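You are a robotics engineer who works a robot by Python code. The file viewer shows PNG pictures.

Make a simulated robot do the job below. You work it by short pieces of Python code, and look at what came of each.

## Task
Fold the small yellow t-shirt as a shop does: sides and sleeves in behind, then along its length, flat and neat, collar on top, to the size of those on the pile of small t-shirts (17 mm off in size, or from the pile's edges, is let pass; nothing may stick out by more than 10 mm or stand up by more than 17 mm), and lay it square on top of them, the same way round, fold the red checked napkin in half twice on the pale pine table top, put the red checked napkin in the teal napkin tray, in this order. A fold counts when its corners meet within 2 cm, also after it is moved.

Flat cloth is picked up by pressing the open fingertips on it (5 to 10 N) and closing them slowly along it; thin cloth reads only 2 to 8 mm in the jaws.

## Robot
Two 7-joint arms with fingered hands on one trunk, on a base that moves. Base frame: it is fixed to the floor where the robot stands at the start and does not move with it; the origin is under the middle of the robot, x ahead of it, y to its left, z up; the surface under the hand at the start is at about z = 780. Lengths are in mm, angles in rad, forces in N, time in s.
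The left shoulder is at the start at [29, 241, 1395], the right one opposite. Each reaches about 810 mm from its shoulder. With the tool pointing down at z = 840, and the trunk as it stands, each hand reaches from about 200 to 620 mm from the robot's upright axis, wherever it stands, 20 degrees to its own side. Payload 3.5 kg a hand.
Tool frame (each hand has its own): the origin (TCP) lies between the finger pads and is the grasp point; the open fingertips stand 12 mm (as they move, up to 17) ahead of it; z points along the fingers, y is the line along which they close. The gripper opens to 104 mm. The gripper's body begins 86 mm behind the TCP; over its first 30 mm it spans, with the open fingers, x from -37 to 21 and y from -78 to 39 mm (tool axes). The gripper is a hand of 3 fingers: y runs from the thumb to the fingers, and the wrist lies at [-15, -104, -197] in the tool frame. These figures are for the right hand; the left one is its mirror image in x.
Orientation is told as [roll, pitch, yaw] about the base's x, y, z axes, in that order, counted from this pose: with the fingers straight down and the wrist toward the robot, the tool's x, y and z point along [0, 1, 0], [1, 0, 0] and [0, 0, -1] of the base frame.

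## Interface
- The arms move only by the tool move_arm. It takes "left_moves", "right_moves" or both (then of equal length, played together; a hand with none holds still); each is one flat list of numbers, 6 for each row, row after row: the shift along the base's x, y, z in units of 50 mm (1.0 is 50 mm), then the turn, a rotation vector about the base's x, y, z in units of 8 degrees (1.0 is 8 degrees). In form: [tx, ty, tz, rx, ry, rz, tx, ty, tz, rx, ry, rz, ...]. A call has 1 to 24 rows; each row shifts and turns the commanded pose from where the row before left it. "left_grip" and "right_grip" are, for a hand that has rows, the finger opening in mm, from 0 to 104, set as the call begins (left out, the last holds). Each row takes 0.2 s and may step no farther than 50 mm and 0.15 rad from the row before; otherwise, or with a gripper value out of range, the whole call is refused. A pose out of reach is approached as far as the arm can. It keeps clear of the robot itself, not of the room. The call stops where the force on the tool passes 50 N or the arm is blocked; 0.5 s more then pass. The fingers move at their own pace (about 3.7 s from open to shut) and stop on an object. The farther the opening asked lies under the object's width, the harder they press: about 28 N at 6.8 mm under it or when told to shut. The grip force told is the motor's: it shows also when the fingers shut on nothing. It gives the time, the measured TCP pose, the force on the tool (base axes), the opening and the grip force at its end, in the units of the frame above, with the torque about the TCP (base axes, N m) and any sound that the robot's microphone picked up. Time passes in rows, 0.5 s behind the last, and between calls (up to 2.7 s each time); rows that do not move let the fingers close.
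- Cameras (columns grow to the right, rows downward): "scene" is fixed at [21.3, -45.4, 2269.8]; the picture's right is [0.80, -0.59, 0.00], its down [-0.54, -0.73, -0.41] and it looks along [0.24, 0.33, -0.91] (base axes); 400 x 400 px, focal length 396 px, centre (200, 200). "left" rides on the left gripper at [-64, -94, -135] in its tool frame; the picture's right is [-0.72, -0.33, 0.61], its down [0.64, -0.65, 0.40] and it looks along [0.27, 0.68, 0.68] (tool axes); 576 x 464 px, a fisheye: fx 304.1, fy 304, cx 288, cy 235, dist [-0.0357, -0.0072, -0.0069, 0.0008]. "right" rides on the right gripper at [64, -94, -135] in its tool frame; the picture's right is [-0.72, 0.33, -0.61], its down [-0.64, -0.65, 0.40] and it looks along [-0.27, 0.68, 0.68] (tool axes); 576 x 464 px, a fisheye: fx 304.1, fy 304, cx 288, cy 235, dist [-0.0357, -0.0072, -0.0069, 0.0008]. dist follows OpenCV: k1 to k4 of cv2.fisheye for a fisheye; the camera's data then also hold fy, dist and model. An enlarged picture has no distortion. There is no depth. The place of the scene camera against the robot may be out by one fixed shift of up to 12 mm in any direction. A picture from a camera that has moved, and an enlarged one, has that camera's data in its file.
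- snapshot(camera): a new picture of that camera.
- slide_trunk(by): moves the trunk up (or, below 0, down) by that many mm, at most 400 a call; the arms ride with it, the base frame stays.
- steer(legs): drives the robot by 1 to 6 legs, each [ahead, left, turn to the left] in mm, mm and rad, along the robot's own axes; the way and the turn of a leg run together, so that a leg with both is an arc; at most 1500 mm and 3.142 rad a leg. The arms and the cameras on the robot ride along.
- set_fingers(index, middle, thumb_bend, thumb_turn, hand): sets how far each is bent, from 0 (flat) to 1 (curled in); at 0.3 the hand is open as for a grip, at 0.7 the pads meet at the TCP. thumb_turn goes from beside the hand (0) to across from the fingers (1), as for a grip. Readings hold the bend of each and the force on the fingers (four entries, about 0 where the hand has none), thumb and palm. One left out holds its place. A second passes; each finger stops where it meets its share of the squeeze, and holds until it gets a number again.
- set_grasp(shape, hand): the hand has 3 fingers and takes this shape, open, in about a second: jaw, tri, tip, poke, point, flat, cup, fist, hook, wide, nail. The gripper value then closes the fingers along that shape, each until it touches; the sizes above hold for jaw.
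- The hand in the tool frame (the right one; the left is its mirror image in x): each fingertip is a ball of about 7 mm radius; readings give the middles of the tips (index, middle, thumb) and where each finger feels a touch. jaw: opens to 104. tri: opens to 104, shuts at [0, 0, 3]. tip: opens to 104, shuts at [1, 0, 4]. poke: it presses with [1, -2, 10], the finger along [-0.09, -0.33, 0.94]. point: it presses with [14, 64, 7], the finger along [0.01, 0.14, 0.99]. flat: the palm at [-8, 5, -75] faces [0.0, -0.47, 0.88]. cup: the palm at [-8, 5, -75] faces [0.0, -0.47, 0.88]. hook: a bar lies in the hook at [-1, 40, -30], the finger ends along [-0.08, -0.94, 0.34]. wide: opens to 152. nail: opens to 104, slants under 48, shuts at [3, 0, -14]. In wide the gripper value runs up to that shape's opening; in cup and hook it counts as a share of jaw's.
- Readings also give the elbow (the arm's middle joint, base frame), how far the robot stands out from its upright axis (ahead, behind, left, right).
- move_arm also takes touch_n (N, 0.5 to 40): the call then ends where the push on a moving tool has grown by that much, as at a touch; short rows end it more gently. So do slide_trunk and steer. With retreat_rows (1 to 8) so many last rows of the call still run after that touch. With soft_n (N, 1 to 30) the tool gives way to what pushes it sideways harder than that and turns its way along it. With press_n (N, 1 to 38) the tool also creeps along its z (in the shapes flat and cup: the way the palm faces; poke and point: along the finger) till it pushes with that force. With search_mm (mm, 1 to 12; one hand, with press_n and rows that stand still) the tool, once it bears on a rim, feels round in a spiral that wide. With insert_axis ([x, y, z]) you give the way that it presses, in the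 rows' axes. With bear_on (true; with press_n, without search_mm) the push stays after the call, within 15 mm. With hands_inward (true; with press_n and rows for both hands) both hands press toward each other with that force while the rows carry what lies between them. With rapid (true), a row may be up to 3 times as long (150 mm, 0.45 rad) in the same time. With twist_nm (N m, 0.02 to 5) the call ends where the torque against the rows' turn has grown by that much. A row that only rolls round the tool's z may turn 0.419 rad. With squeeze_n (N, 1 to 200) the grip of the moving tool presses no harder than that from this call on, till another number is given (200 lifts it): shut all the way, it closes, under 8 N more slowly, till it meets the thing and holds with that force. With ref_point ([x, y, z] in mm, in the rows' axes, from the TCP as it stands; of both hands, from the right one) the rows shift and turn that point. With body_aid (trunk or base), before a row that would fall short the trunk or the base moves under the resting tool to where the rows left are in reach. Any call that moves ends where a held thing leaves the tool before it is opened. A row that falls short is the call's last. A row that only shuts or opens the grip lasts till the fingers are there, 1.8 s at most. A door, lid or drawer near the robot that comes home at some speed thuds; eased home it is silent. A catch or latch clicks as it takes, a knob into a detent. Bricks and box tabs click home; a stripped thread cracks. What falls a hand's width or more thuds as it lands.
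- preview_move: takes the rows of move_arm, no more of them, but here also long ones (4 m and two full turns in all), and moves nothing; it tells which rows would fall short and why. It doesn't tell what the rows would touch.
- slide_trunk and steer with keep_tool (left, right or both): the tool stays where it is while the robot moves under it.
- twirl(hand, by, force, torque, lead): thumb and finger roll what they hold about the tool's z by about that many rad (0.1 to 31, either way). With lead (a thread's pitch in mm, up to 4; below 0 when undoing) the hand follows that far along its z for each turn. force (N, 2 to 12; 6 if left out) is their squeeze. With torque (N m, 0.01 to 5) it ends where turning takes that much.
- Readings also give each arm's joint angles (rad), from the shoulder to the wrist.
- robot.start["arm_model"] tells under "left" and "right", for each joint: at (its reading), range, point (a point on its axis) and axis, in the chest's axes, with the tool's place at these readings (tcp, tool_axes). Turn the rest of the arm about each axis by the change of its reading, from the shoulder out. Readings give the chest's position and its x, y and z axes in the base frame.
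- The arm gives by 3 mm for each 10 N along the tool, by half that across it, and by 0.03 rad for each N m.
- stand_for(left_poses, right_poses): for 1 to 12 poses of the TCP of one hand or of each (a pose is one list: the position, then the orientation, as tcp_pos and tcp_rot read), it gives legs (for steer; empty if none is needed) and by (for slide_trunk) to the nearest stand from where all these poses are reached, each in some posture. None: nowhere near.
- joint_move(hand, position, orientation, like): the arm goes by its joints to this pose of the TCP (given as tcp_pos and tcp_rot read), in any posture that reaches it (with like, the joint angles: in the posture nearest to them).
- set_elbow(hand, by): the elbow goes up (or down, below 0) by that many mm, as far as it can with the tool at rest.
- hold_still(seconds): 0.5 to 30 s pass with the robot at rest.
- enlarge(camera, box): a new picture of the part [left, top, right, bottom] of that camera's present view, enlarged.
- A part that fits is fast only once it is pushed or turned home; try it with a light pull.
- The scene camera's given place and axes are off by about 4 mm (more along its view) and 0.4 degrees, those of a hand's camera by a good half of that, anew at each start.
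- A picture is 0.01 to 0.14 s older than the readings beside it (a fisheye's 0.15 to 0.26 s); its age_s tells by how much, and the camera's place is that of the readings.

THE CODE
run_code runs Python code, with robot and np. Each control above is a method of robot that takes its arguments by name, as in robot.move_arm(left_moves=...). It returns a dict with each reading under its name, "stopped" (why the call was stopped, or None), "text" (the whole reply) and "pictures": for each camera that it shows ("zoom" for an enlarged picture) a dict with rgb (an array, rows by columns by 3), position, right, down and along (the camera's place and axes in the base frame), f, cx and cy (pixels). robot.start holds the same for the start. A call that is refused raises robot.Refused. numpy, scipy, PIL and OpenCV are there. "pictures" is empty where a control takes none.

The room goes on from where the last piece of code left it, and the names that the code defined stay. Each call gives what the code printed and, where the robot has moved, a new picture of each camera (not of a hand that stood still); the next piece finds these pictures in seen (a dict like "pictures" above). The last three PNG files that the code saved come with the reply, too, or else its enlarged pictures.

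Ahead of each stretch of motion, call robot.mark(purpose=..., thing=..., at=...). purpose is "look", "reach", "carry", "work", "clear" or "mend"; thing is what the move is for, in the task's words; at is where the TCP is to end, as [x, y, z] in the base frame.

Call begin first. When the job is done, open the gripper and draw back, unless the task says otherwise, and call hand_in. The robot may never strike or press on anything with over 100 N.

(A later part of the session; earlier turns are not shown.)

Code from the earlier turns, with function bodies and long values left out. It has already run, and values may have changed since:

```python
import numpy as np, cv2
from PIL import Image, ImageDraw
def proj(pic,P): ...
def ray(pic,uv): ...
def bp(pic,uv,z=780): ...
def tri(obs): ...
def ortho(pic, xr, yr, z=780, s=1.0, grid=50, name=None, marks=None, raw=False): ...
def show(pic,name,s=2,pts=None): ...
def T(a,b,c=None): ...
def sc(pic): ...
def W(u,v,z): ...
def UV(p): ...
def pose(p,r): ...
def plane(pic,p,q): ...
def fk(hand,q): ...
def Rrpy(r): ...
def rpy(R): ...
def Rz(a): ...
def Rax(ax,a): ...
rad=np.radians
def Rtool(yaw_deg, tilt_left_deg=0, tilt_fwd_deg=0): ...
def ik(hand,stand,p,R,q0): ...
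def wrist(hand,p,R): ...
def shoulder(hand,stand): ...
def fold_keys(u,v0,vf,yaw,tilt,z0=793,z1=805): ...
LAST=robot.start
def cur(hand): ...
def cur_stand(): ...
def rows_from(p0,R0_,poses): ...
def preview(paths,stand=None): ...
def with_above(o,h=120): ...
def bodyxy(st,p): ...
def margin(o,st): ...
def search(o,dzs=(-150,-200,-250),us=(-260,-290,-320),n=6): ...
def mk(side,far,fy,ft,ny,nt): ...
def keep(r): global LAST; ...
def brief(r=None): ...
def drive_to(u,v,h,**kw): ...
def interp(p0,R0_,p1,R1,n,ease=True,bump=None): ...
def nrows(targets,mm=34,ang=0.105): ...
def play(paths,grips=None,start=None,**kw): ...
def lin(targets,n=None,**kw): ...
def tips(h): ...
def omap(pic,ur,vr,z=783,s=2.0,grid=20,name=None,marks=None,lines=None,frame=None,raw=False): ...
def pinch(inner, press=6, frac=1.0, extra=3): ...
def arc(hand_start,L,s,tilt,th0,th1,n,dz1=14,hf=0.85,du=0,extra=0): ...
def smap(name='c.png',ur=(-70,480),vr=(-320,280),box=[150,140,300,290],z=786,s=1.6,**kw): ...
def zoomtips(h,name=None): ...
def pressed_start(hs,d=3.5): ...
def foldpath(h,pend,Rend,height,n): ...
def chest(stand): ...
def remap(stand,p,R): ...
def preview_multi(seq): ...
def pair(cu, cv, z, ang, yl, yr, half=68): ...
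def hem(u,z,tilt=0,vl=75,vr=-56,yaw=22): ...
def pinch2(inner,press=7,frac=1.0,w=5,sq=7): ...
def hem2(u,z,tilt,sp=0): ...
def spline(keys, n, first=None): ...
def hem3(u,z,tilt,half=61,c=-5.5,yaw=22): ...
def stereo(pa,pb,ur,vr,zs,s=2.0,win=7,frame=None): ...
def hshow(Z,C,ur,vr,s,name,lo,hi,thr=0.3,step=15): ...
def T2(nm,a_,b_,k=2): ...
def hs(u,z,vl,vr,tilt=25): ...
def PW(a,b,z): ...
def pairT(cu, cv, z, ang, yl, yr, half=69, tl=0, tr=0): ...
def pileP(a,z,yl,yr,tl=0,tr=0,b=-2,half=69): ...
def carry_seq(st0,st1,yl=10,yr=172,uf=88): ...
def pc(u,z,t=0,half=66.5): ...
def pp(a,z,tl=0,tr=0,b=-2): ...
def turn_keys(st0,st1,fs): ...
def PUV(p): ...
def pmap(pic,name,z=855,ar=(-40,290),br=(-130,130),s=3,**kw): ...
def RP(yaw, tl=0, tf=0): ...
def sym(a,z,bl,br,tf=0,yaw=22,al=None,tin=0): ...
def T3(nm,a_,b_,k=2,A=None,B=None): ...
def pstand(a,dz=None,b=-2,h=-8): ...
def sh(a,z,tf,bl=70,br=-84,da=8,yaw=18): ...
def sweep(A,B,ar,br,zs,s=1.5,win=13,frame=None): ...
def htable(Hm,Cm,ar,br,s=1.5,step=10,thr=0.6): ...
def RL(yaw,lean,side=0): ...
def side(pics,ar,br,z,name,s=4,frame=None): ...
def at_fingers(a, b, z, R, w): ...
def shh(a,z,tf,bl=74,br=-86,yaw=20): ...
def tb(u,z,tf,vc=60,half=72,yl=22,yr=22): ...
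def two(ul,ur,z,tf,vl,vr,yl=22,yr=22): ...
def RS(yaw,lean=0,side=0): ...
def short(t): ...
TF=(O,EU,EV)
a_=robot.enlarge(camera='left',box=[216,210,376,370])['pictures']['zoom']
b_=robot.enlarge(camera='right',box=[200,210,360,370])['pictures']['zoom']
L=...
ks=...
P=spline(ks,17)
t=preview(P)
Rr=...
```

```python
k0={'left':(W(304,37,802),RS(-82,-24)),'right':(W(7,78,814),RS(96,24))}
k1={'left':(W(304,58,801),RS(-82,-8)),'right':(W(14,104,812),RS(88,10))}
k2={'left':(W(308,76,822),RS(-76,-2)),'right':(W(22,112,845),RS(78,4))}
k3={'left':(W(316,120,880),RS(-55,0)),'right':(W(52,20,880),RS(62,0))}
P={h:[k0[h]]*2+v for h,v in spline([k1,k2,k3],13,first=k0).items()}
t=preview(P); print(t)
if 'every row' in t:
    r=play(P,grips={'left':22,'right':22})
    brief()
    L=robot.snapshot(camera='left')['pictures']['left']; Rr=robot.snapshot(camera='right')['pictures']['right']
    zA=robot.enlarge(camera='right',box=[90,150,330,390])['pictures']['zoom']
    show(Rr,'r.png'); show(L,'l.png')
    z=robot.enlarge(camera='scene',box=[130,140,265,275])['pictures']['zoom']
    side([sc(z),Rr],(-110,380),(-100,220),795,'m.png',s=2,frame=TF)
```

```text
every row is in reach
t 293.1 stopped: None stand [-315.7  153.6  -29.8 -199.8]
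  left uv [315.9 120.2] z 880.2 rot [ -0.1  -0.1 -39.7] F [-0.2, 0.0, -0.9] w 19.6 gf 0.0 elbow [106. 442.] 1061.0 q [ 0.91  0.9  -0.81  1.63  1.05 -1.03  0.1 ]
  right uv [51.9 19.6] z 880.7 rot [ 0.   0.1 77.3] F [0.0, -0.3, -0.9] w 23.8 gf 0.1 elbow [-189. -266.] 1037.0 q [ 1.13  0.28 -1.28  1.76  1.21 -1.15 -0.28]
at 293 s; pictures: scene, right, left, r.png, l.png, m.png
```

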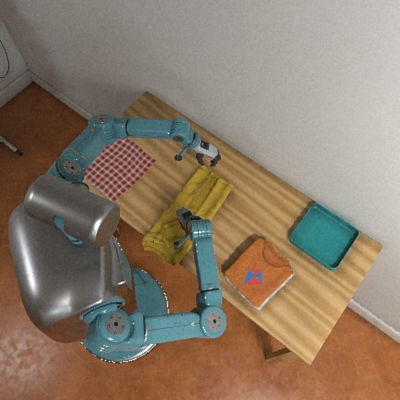

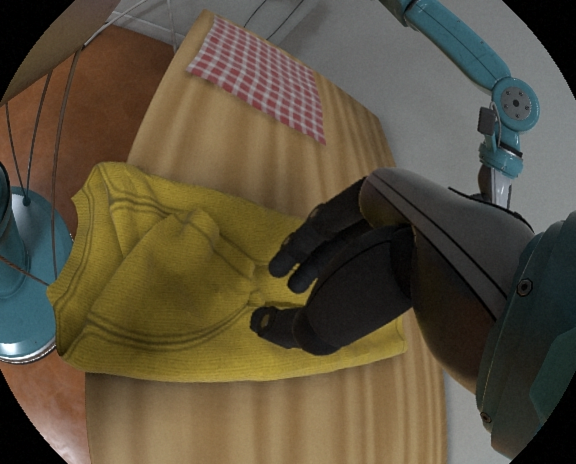

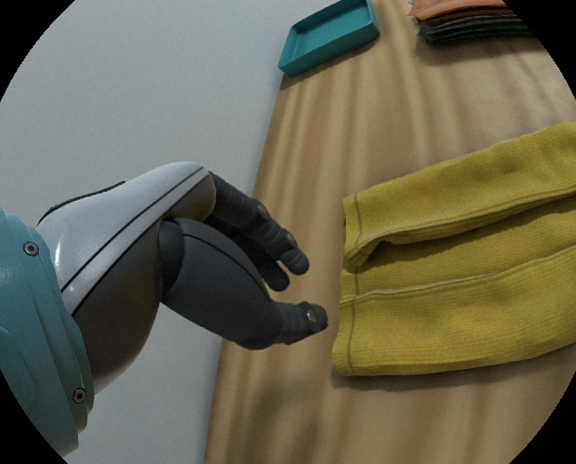

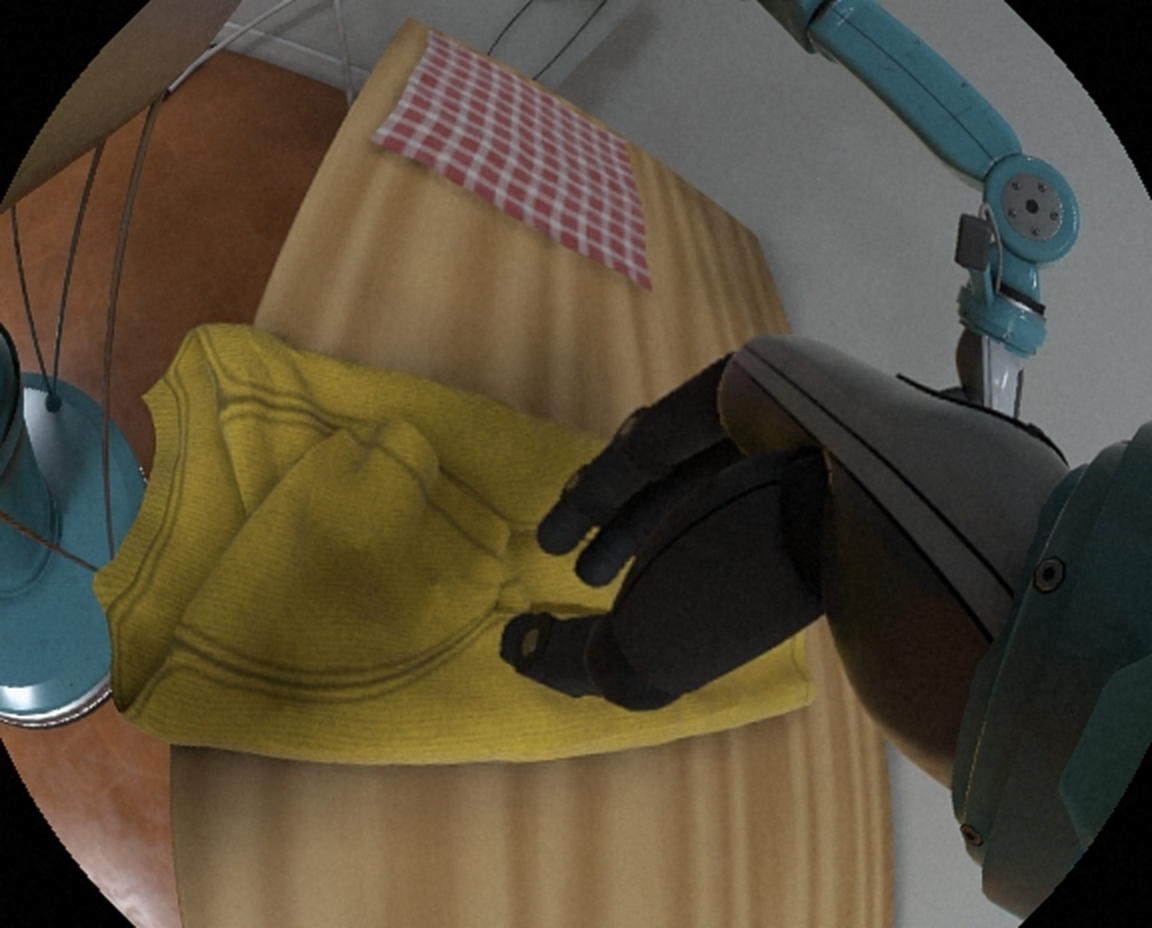

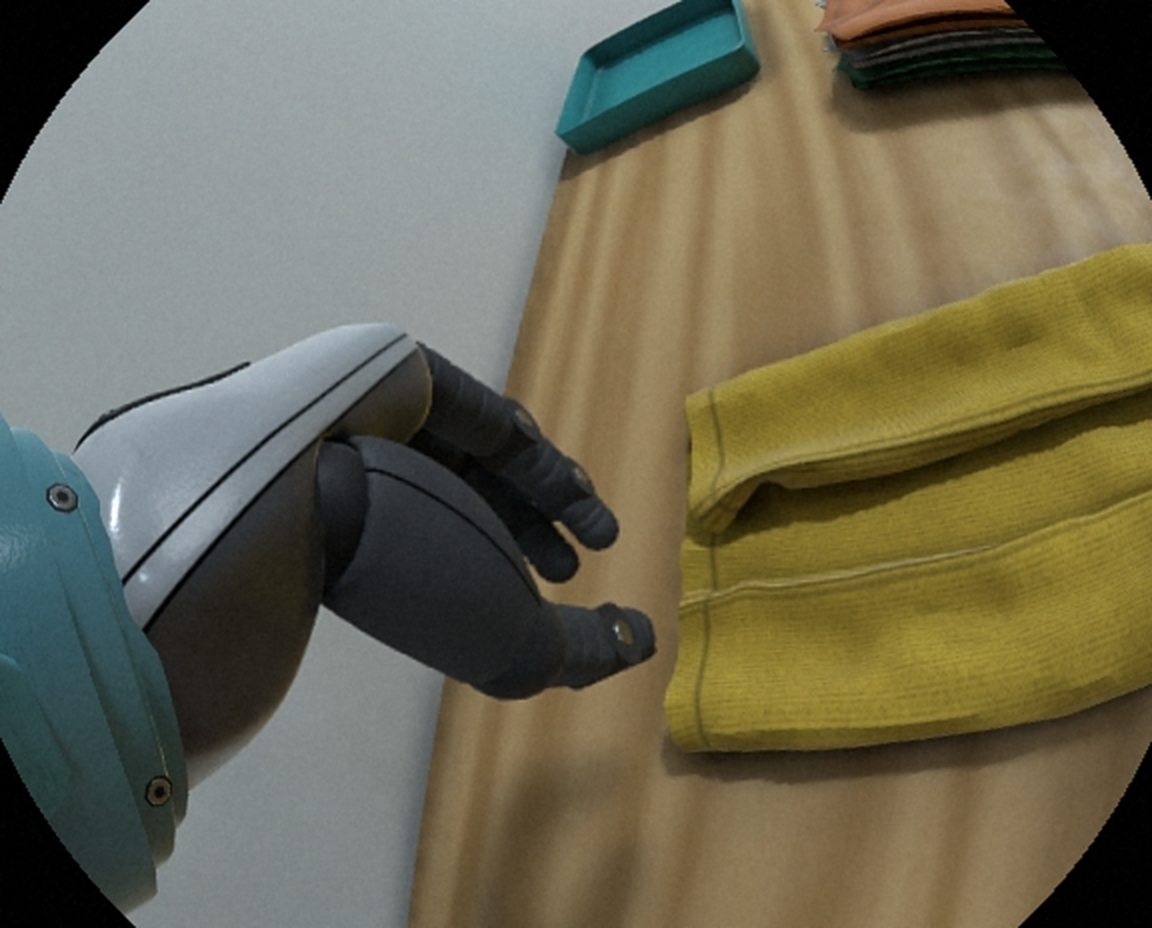

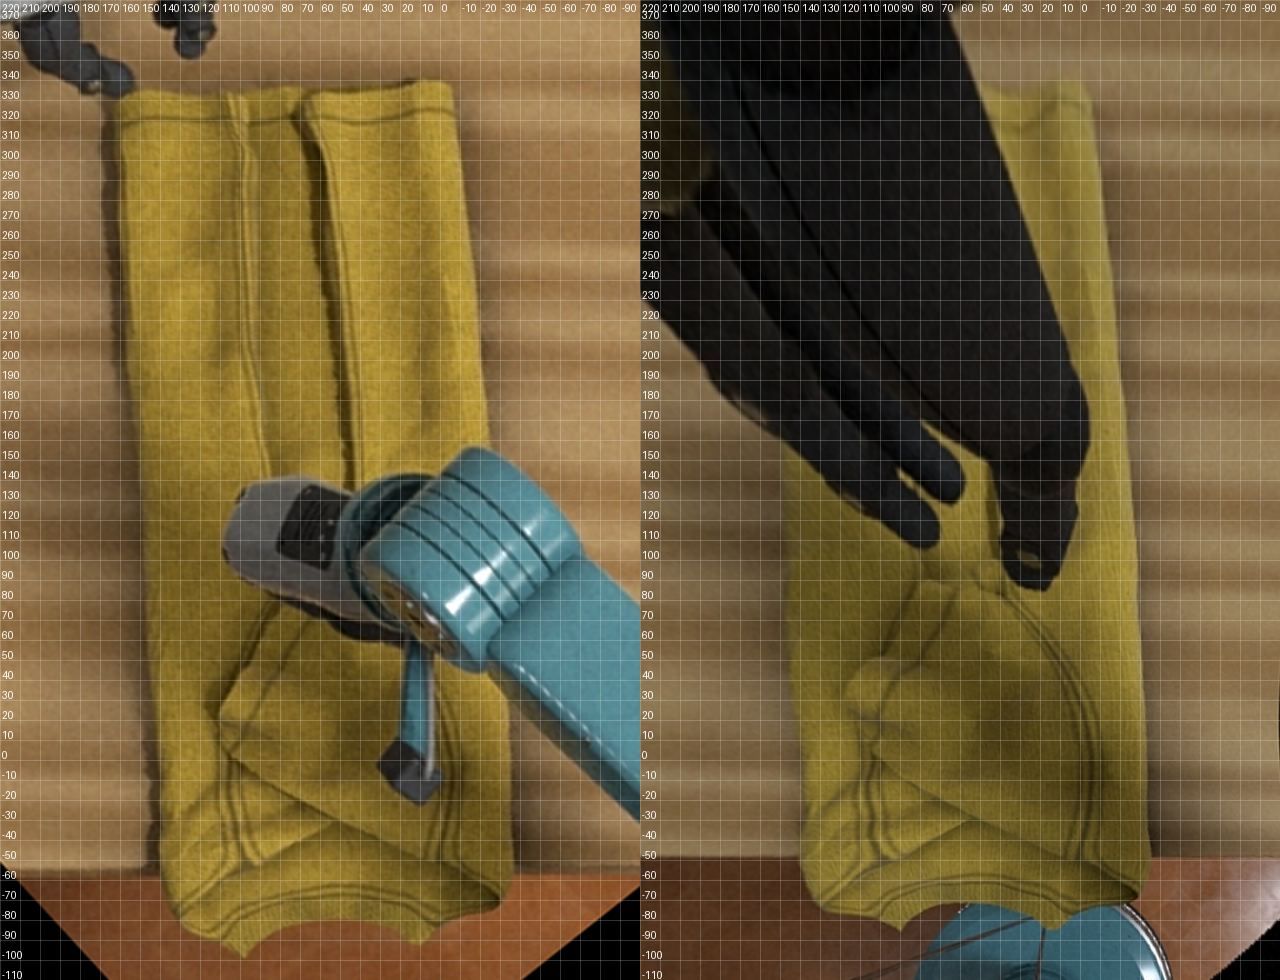

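```python
SA=3.3
def SW(s,t,z): c,n=np.cos(rad(SA)),np.sin(rad(SA)); return W(s*c-t*n,58.7+s*n+t*c,z)
def SUV(p): u,v=UV(p); c,n=np.cos(rad(SA)),np.sin(rad(SA)); v-=58.7; return np.array([u*c+v*n,-u*n+v*c])
def SR(yaw,tf): return Rz(rad(SA))@Rtool(yaw,0,tf)
SF=(SW(0,0,0),SW(1,0,0)-SW(0,0,0),SW(0,1,0)-SW(0,0,0))
def sp2(s,z,tf,half=64,yaw=24,ds=0,tc=0): return {'left':(SW(s+ds/2,tc+half,z),SR(-yaw,tf)),'right':(SW(s-ds/2,tc-half,z),SR(yaw,tf))}
def sstand(s,dz): c=UV(SW(s,0,0)); return (c[0],c[1],SA,dz)
stA=sstand(-285,-200); stB=sstand(-425,-200)
seq=[(stA,sp2(315,880,0)),(stA,sp2(318,795,0)),(stA,sp2(290,880,-5)),(stA,sp2(215,945,-10)),(stB,sp2(0,895,-25)),(stB,sp2(-48,815,-35)),(stB,sp2(-85,812,-30)),(stB,sp2(-54,781,-37,68))]
print(short(preview_multi(seq)))
hov=sp2(310,895,0); hv={h:remap(stA,*hov[h]) for h in hov}
P=lin(hv,12); t=preview(P); print(t)
if 'every row' in t:
    robot.mark(purpose='reach',thing='small yellow t-shirt',at=[float(x) for x in SW(318,0,795)])
    r=play(P,grips={'left':30,'right':30})
    r=drive_to(*stA[:3]); print(r['stopped'])
    brief()
    L=robot.snapshot(camera='left')['pictures']['left']; Rr=robot.snapshot(camera='right')['pictures']['right']
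    z=robot.enlarge(camera='scene',box=[130,140,265,275])['pictures']['zoom']
    side([L,Rr],(200,370),(-110,110),790,'m.png',s=3,frame=SF)
    side([sc(z)],(-110,370),(-130,130),790,'s.png',s=2,frame=SF)
```

```text
every row is in reach
every row is in reach
None
t 298.2 stopped: None stand [-287.7   38.1    2.8 -200.1]
  left uv [304.3 137.4] z 894.9 rot [-0.1  0.  -6.2] F [0.3, -0.3, -0.4] w 26.6 gf 0.1 elbow [ 12. 377.] 1040.0 q [ 1.1   0.35 -0.99  1.48  0.67 -1.24  0.48]
  right uv [309.6   9.8] z 894.9 rot [-0.1  0.  41.8] F [0.6, -0.1, -0.4] w 31.2 gf 0.0 elbow [  49. -267.] 1054.0 q [ 1.16  0.36 -1.09  1.48  0.7  -1.2   0.55]
at 298 s; pictures: scene, right, left, m.png, s.png
```

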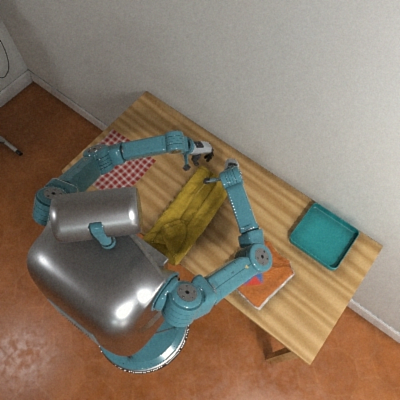

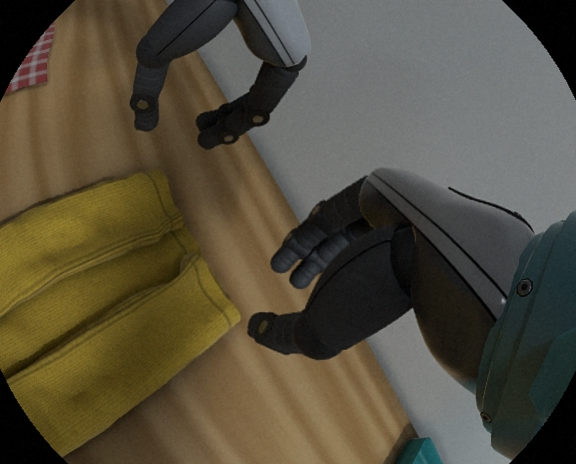

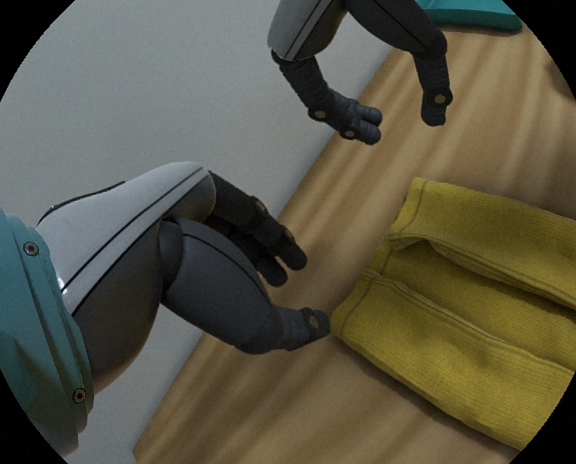

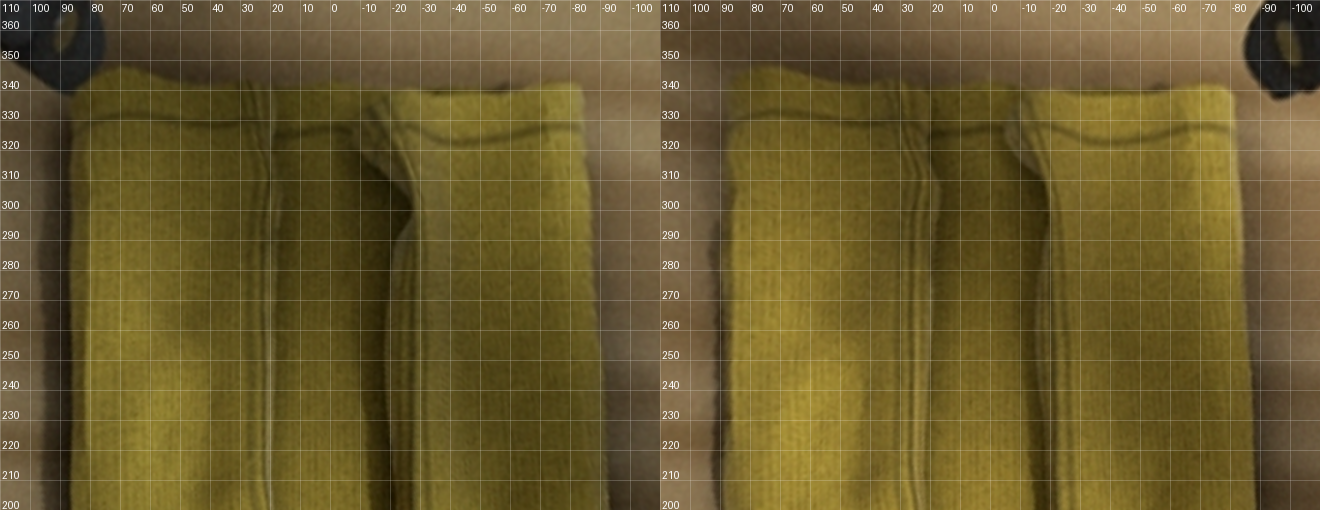

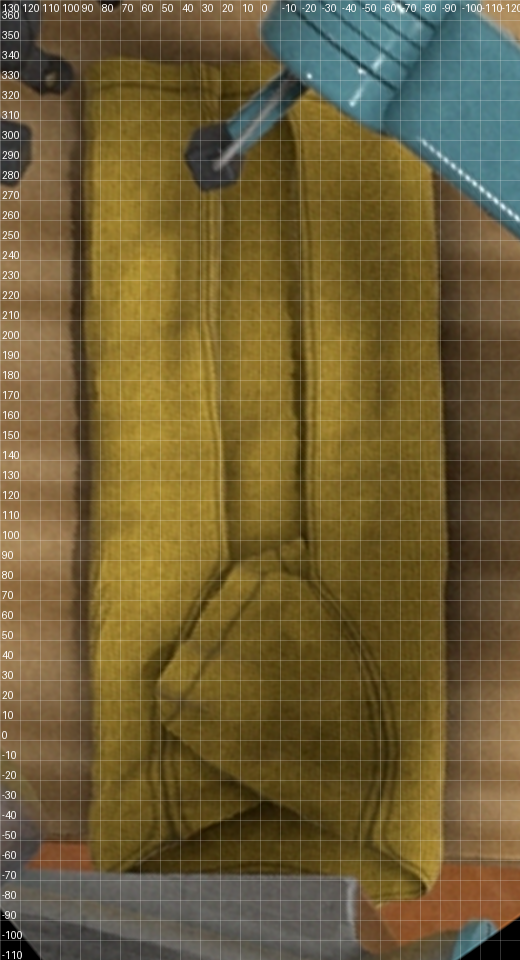

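```python
tg=sp2(317,800,0,half=63,yaw=23,ds=1,tc=2.5)
P=lin(tg,4); t=preview(P); print(t)
if 'every row' in t:
    r=play(P,grips={'left':30,'right':30})
    r=keep(robot.move_arm(left_moves=[0]*24,right_moves=[0]*24,press_n=6))
    for h in ('left','right'): print(LAST[h+'_contact_force'],LAST[h+'_gripper_width'],[(SUV(t).round(0),round(t[2],1)) for t in tips(h)])
    a_=robot.enlarge(camera='left',box=[216,210,376,370])['pictures']['zoom']; b_=robot.enlarge(camera='right',box=[200,210,360,370])['pictures']['zoom']
    r=pinch2({'left':-1,'right':-1},press=6.5,sq=9)
    brief()
    c_=robot.enlarge(camera='left',box=[216,210,376,370])['pictures']['zoom']; d_=robot.enlarge(camera='right',box=[200,210,360,370])['pictures']['zoom']
    Image.fromarray(np.vstack([np.hstack([a_['rgb'],b_['rgb']]),np.hstack([c_['rgb'],d_['rgb']])])).save('c.png')
    for h in ('left','right'): print(SUV(cur(h)[0]).round(1))
```

```text
every row is in reach
[-0.7, -0.1, 4.6] 31.0 [(array([335.,  52.]), np.float64(792.3)), (array([342.,  67.]), np.float64(790.7)), (array([296.,  75.]), np.float64(792.5))]
[0.8, -0.8, 5.9] 29.0 [(array([334., -47.]), np.float64(792.4)), (array([340., -61.]), np.float64(792.0)), (array([295., -69.]), np.float64(792.5))]
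t 303.8 stopped: None stand [-287.7   37.8    2.8 -200. ]
  left uv [301.7 145.6] z 795.2 rot [ 0.1 -0.4 -4.5] F [1.3, -0.6, 7.3] w 1.8 gf 8.8 elbow [-13. 367.] 1002.0 q [ 0.95  0.32 -1.02  1.32  0.54 -1.01  0.47]
  right uv [309.2  13.1] z 794.9 rot [ 0.  -0.3 41.4] F [1.6, 1.8, 5.7] w 6.2 gf 9.2 elbow [  28. -248.] 1014.0 q [ 1.02  0.3  -1.12  1.28  0.58 -0.97  0.52]
[306.2  69.4]
[306.1 -63.3]
at 304 s; pictures: scene, right, left, c.png
```

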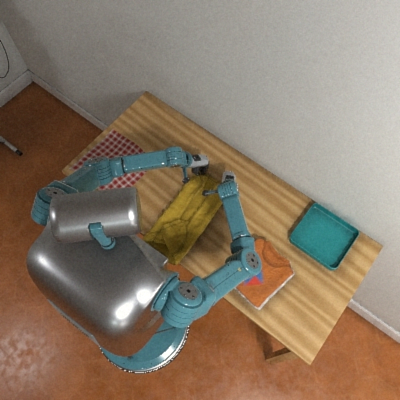

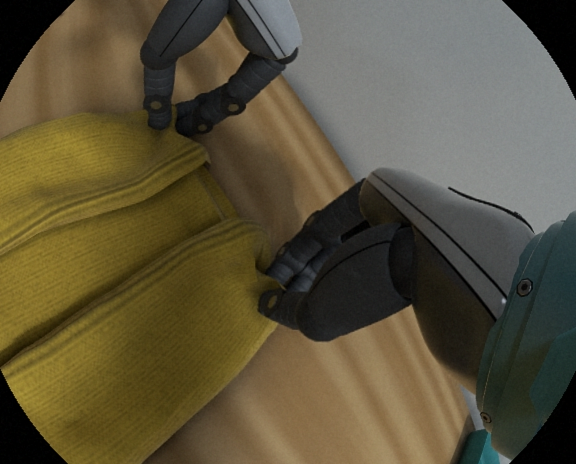

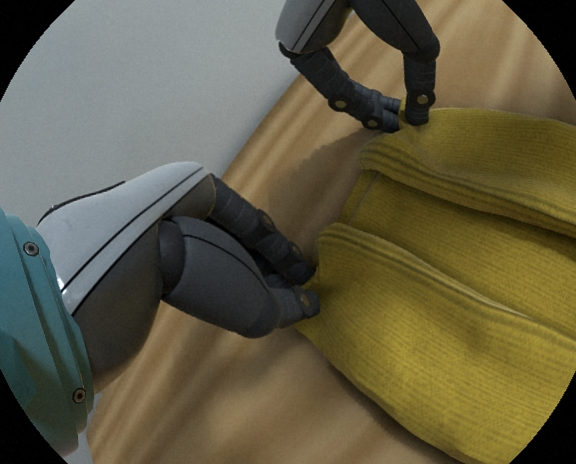

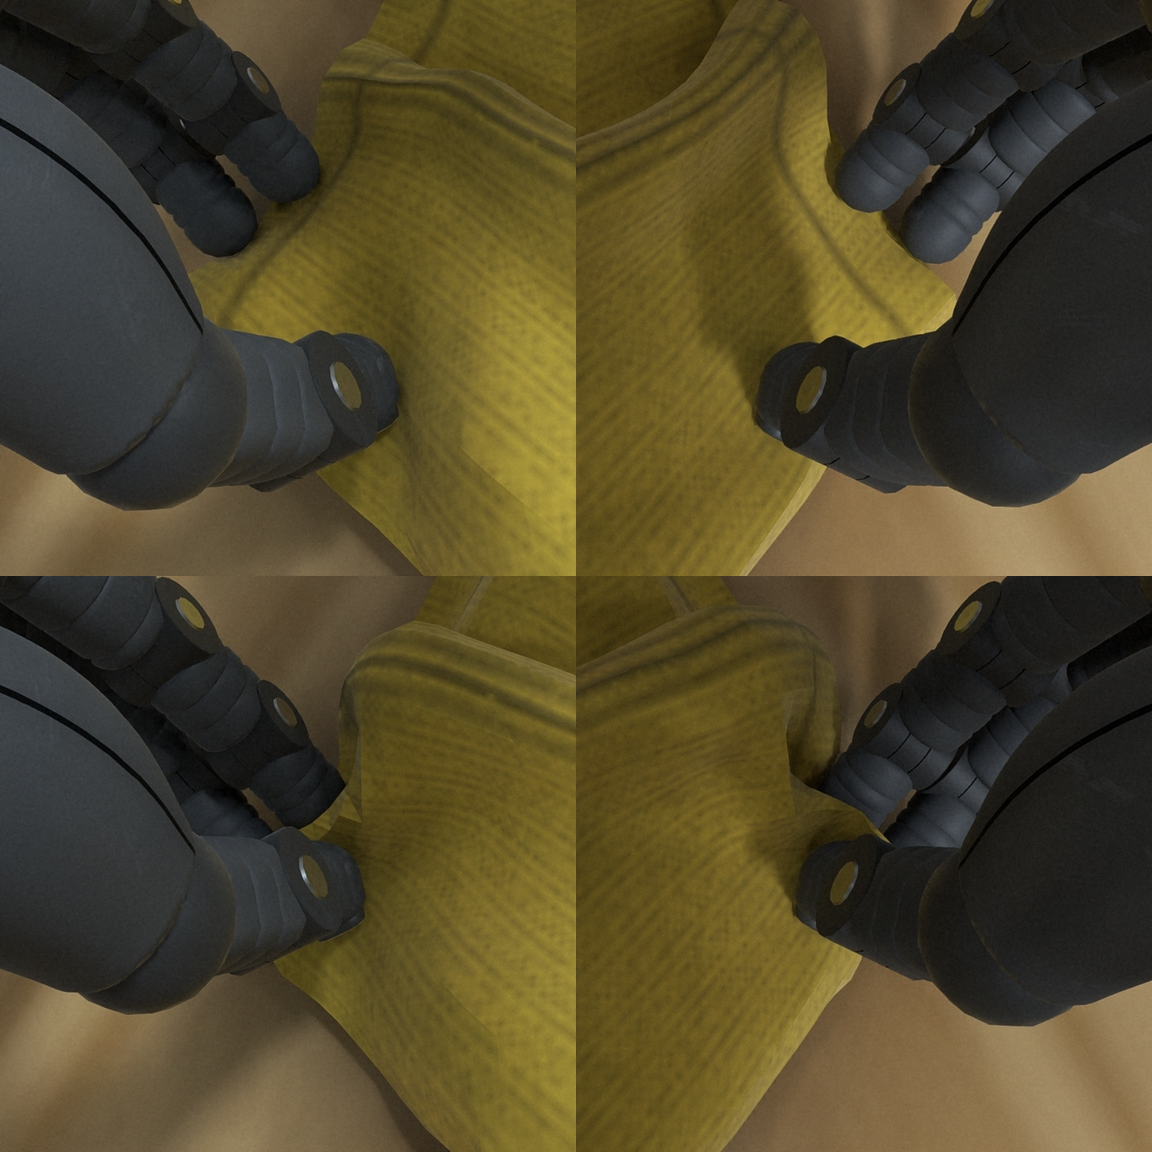

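```python
robot.mark(purpose='work',thing='small yellow t-shirt',at=[float(x) for x in SW(-40,0,815)])
ks=[sp2(302,830,-2,66,23,tc=3),sp2(268,890,-8,66,23,tc=2.5),sp2(205,936,-14,66,23,tc=2)]
P=spline(ks,9); t=preview(P); print(t)
if 'every row' in t:
    r=play(P,squeeze_n=10)
    brief()
    L=robot.snapshot(camera='left')['pictures']['left']; Rr=robot.snapshot(camera='right')['pictures']['right']
    show(L,'l.png'); show(Rr,'r.png')
```

```text
every row is in reach
t 306.1 stopped: None stand [-287.7   37.8    2.8 -199.9]
  left uv [199.1 139.9] z 931.3 rot [  5.4 -12.4  -5. ] F [-0.2, -0.5, -0.7] w 1.7 gf 9.7 elbow [-43. 427.] 1004.0 q [ 0.88  0.53 -0.99  2.16  0.3  -1.45  0.76]
  right uv [207.7   4.7] z 931.7 rot [ -5.3 -12.7  42. ] F [0.1, -0.3, -0.7] w 4.6 gf 10.1 elbow [   7. -316.] 1020.0 q [ 0.97  0.53 -1.09  2.13  0.33 -1.42  0.83]
at 306 s; pictures: scene, right, left, l.png, r.png
```

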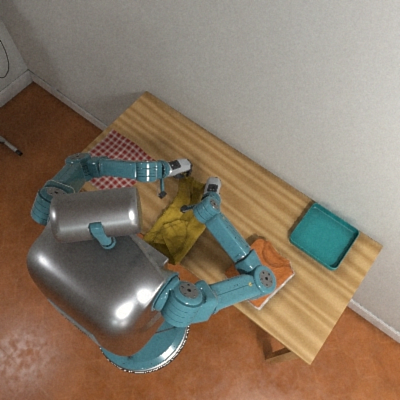

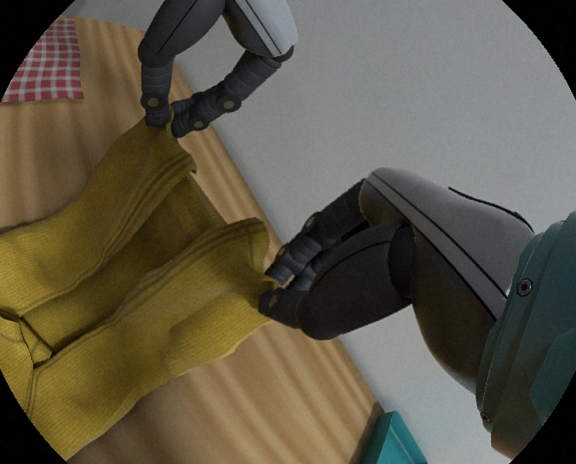

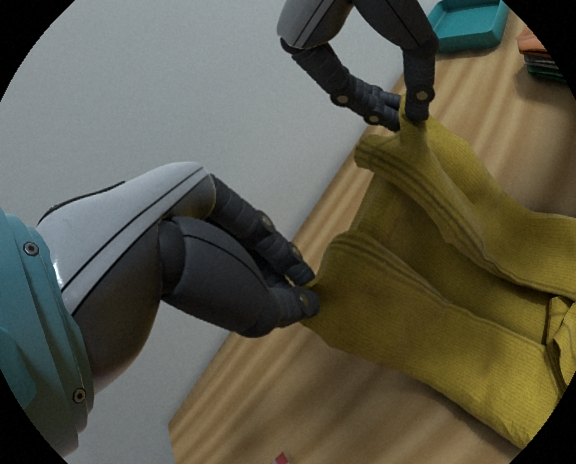

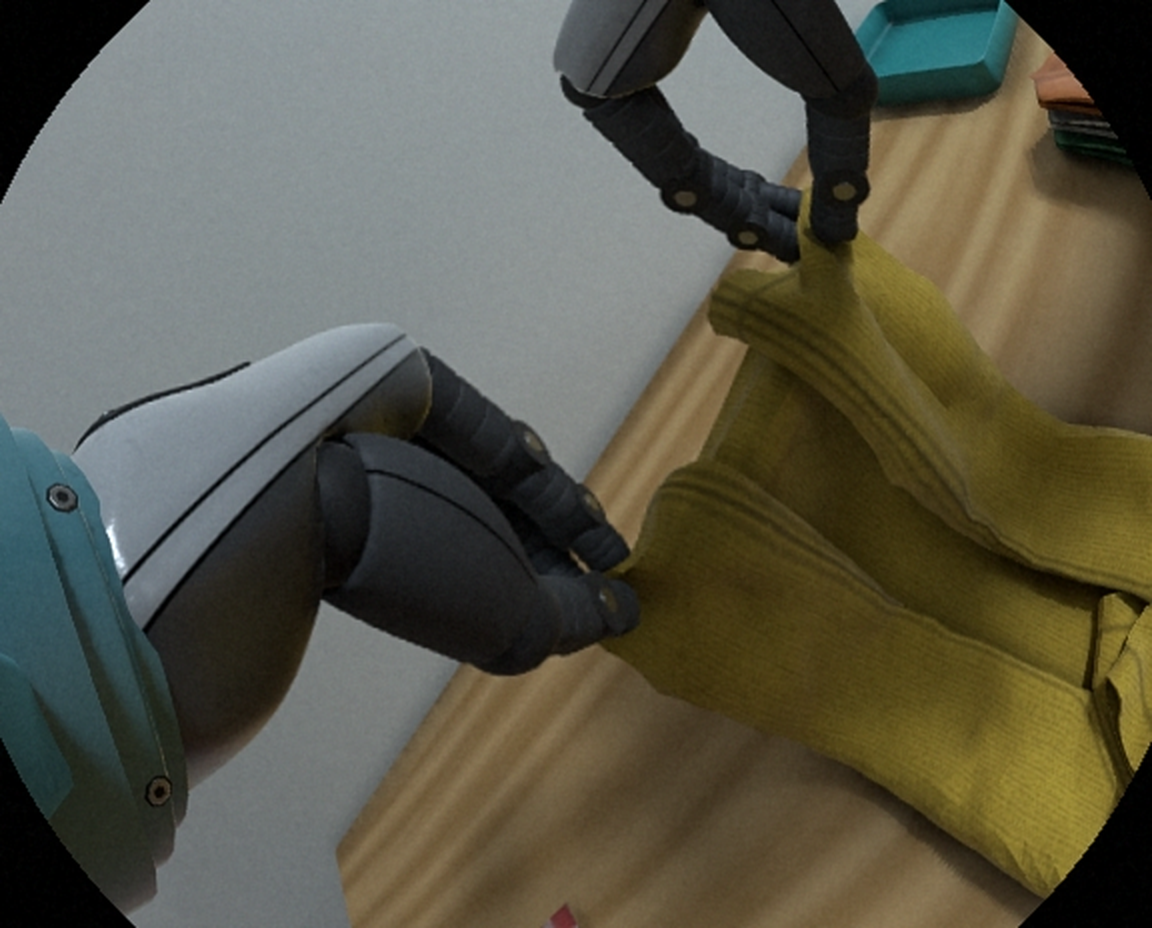

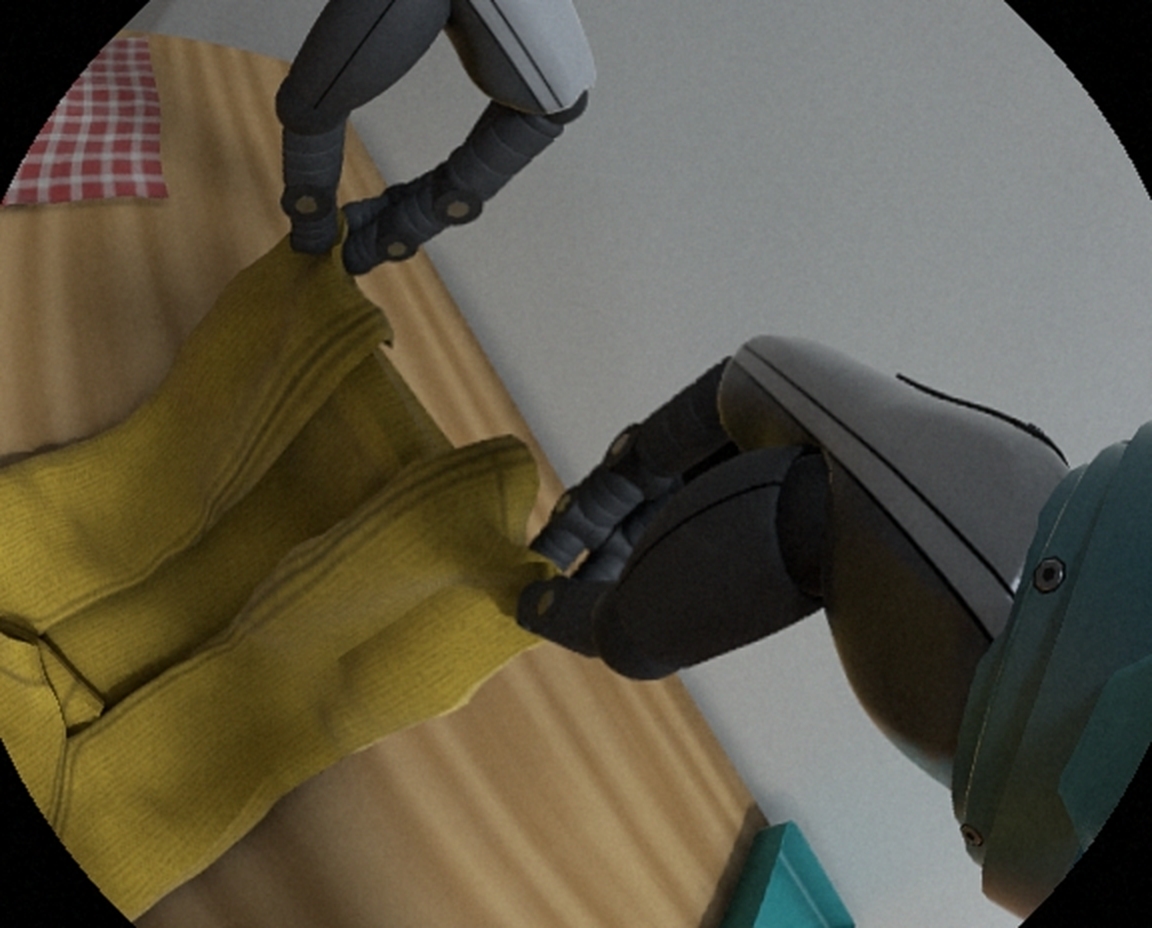

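```python
r=drive_to(*sstand(-420,0)[:3]); print(r['stopped'],np.round(cur_stand(),1),[SUV(cur(h)[0]).round(1) for h in ('left','right')])
ks=[sp2(10,893,-26,66,22,tc=0.5),sp2(-22,850,-33,66,21,tc=0),sp2(-32,820,-36,66,20,tc=0)]
P=spline(ks,8); t=preview(P); print(t)
if 'every row' in t:
    r=play(P,squeeze_n=10)
    brief()
    L=robot.snapshot(camera='left')['pictures']['left']; Rr=robot.snapshot(camera='right')['pictures']['right']
    show(L,'l.png'); show(Rr,'r.png')
    z=robot.enlarge(camera='scene',box=[125,185,225,285])['pictures']['zoom']
    side([sc(z)],(-110,190),(-130,130),800,'s.png',s=3,frame=SF)
```

```text
None [-420.4   37.     3.2 -199.9] [array([71.6, 78.5]), array([ 73.2, -56.7])]
every row is in reach
t 310.5 stopped: None stand [-420.9   36.9    3.2 -199.6]
  left uv [-34.8 122.7] z 819.8 rot [ 13.9 -33.5  -5.7] F [-0.8, 0.0, -2.3] w 1.7 gf 10.1 elbow [-302.  431.] 938.0 q [ 0.39  0.59 -1.36  2.15 -0.84 -1.22  1.18]
  right uv [-27.6  -8.8] z 819.9 rot [-14.1 -33.4  42.8] F [-1.8, -1.1, -0.9] w 4.6 gf 9.8 elbow [-243. -347.] 949.0 q [ 0.47  0.63 -1.44  2.17 -0.82 -1.26  1.24]
at 311 s; pictures: scene, right, left, l.png, r.png, s.png
```

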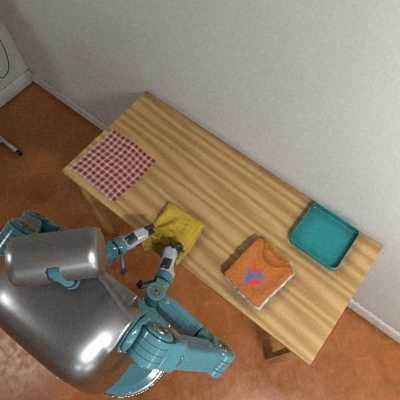

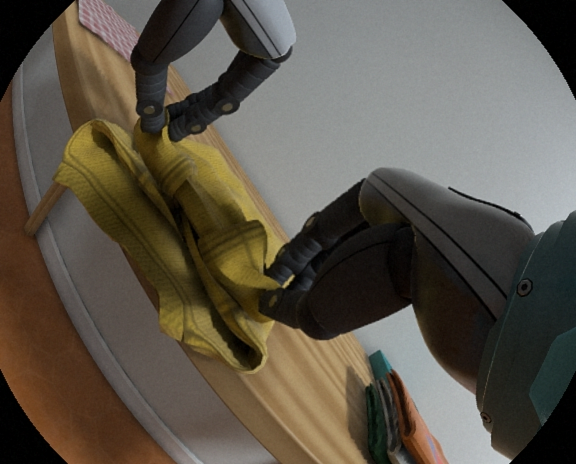

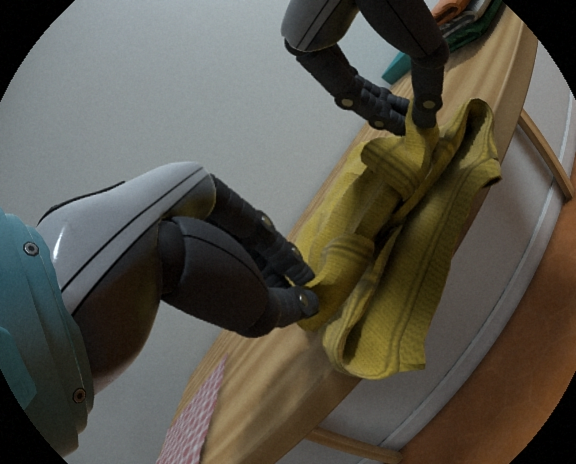

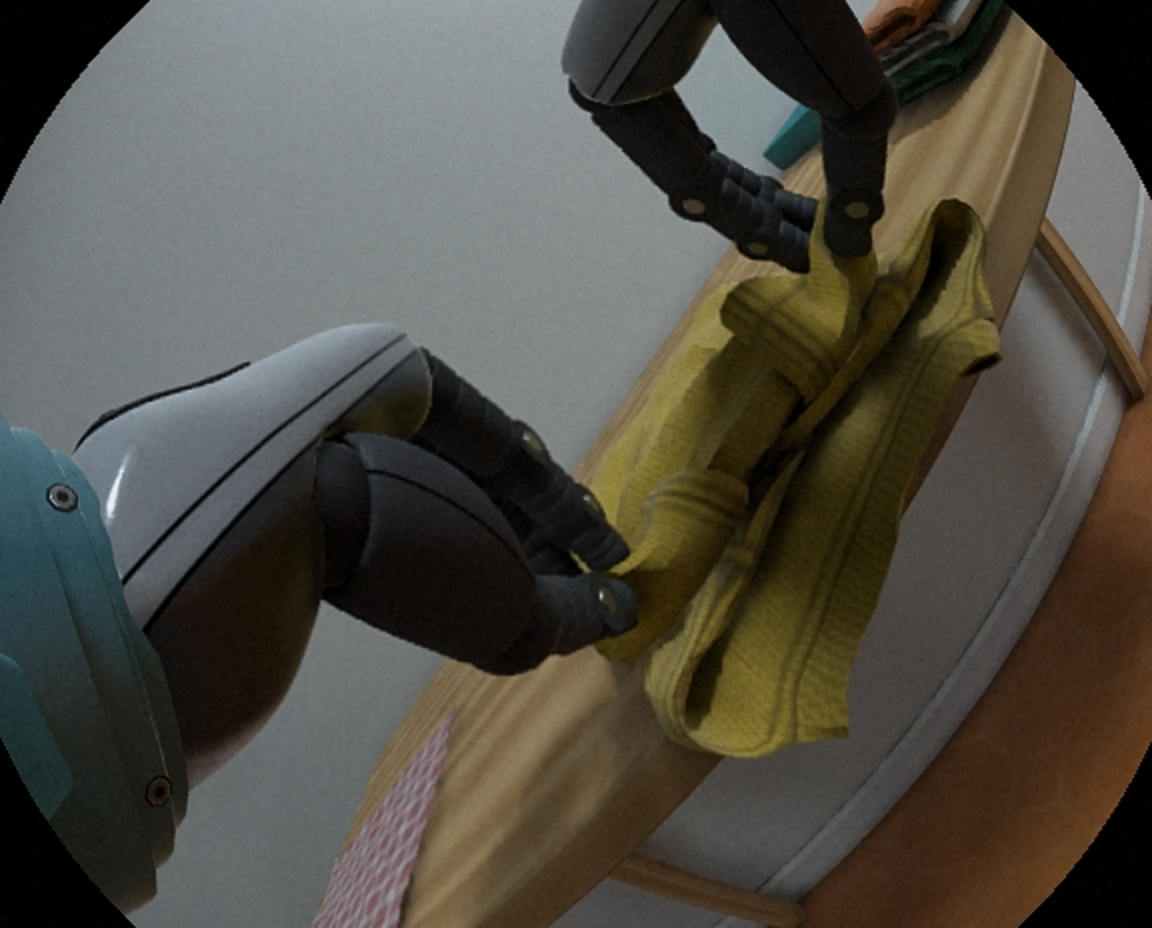

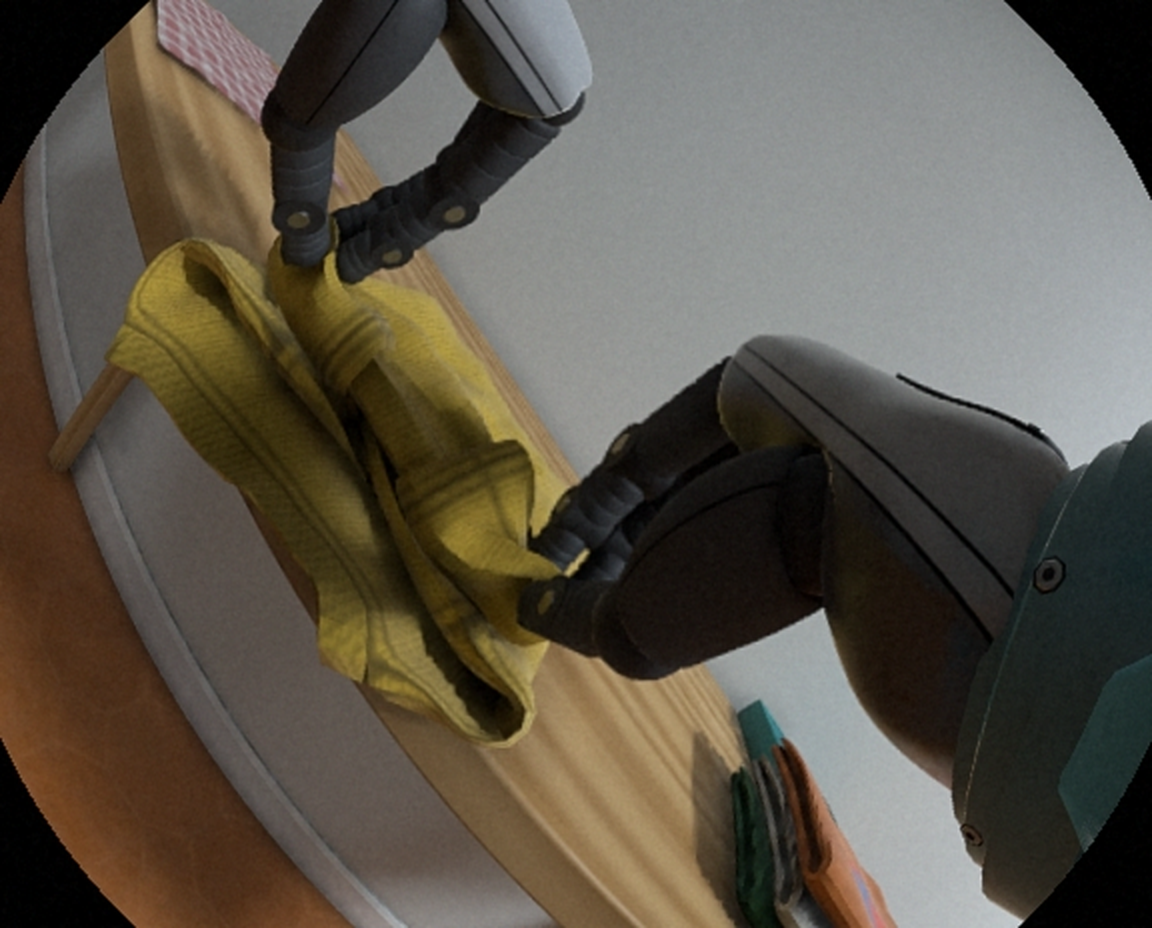

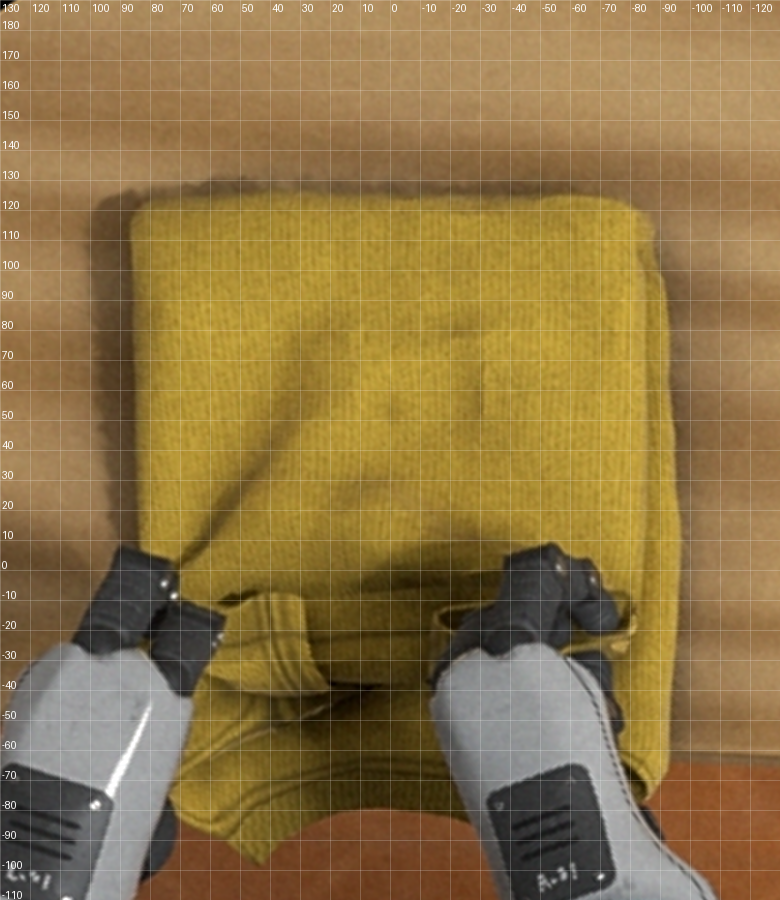

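```python
k0=sp2(-33,818,-34,66,20,tc=-1)
ks=[sp2(-38,816,-20,66,20,tc=-1),sp2(-60,813,-12,66,20,tc=-1),sp2(-92,810,-14,66,20,tc=-1),sp2(-112,812,-22,66,20,tc=-1)]
P={h:[k0[h]]+v for h,v in spline(ks,10,first=k0).items()}
t=preview(P); print(t)
if 'every row' in t:
    r=play(P,grips={'left':22,'right':22})
    brief()
    L=robot.snapshot(camera='left')['pictures']['left']; Rr=robot.snapshot(camera='right')['pictures']['right']
    show(L,'l.png'); show(Rr,'r.png')
    z=robot.enlarge(camera='scene',box=[125,185,225,285])['pictures']['zoom']
    side([sc(z)],(-110,160),(-130,130),800,'s.png',s=3,frame=SF)
```

```text
left hand would fall short: row 9, 10, 11 (row 9: the arm would meet the robot's body; short by 7.0 mm and 0.035 rad; the last pose is in reach with the trunk moved by 50.0 mm; with body_aid the robot looks for a place from which the rows are in reach)
right hand would fall short: row 10, 11 (row 10: the arm would meet the robot's body; short by 7.0 mm and 0.052 rad; the last pose is in reach with the trunk moved by 50.0 mm; with body_aid the robot looks for a place from which the rows are in reach)
at 311 s; pictures: scene
```

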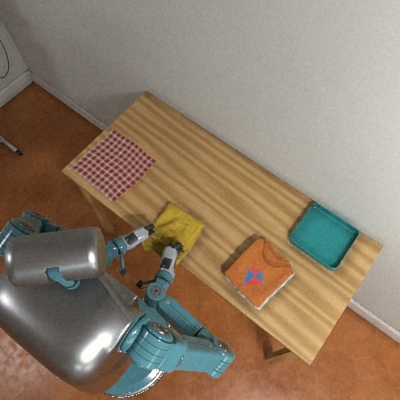

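```python
ks=[sp2(-37,816,-22,66,20,tc=-1),sp2(-46,813,-14,66,20,tc=-1)]
P={h:[k0[h]]+v for h,v in spline(ks,4,first=k0).items()}
t=preview(P); print(t)
if 'every row' in t:
    r=play(P,grips={'left':22,'right':22})
    r=keep(robot.steer(legs=[[-62,0,0]]))
    brief(); print([SUV(cur(h)[0]).round(1) for h in ('left','right')])
    L=robot.snapshot(camera='left')['pictures']['left']; Rr=robot.snapshot(camera='right')['pictures']['right']
    show(L,'l.png'); show(Rr,'r.png')
    z=robot.enlarge(camera='scene',box=[125,185,225,285])['pictures']['zoom']
    side([sc(z)],(-110,160),(-130,130),800,'s.png',s=3,frame=SF)
```

```text
every row is in reach
t 314.4 stopped: None stand [-482.5   36.4    3.  -199.4]
  left uv [-111.7  117.9] z 813.3 rot [  5.  -13.2  -2.3] F [-0.3, -0.3, -1.1] w 21.1 gf 0.1 elbow [-334.  425.] 946.0 q [ 0.5   0.57 -1.24  2.26 -0.25 -1.38  0.99]
  right uv [-104.   -14.8] z 812.8 rot [ -4.8 -13.3  38.8] F [-0.9, 0.0, -0.9] w 22.3 gf 0.0 elbow [-277. -350.] 961.0 q [ 0.57  0.63 -1.32  2.27 -0.22 -1.37  1.08]
[array([-108.2,   65.5]), array([-108. ,  -67.4])]
at 315 s; pictures: scene, right, left, l.png, r.png, s.png
```

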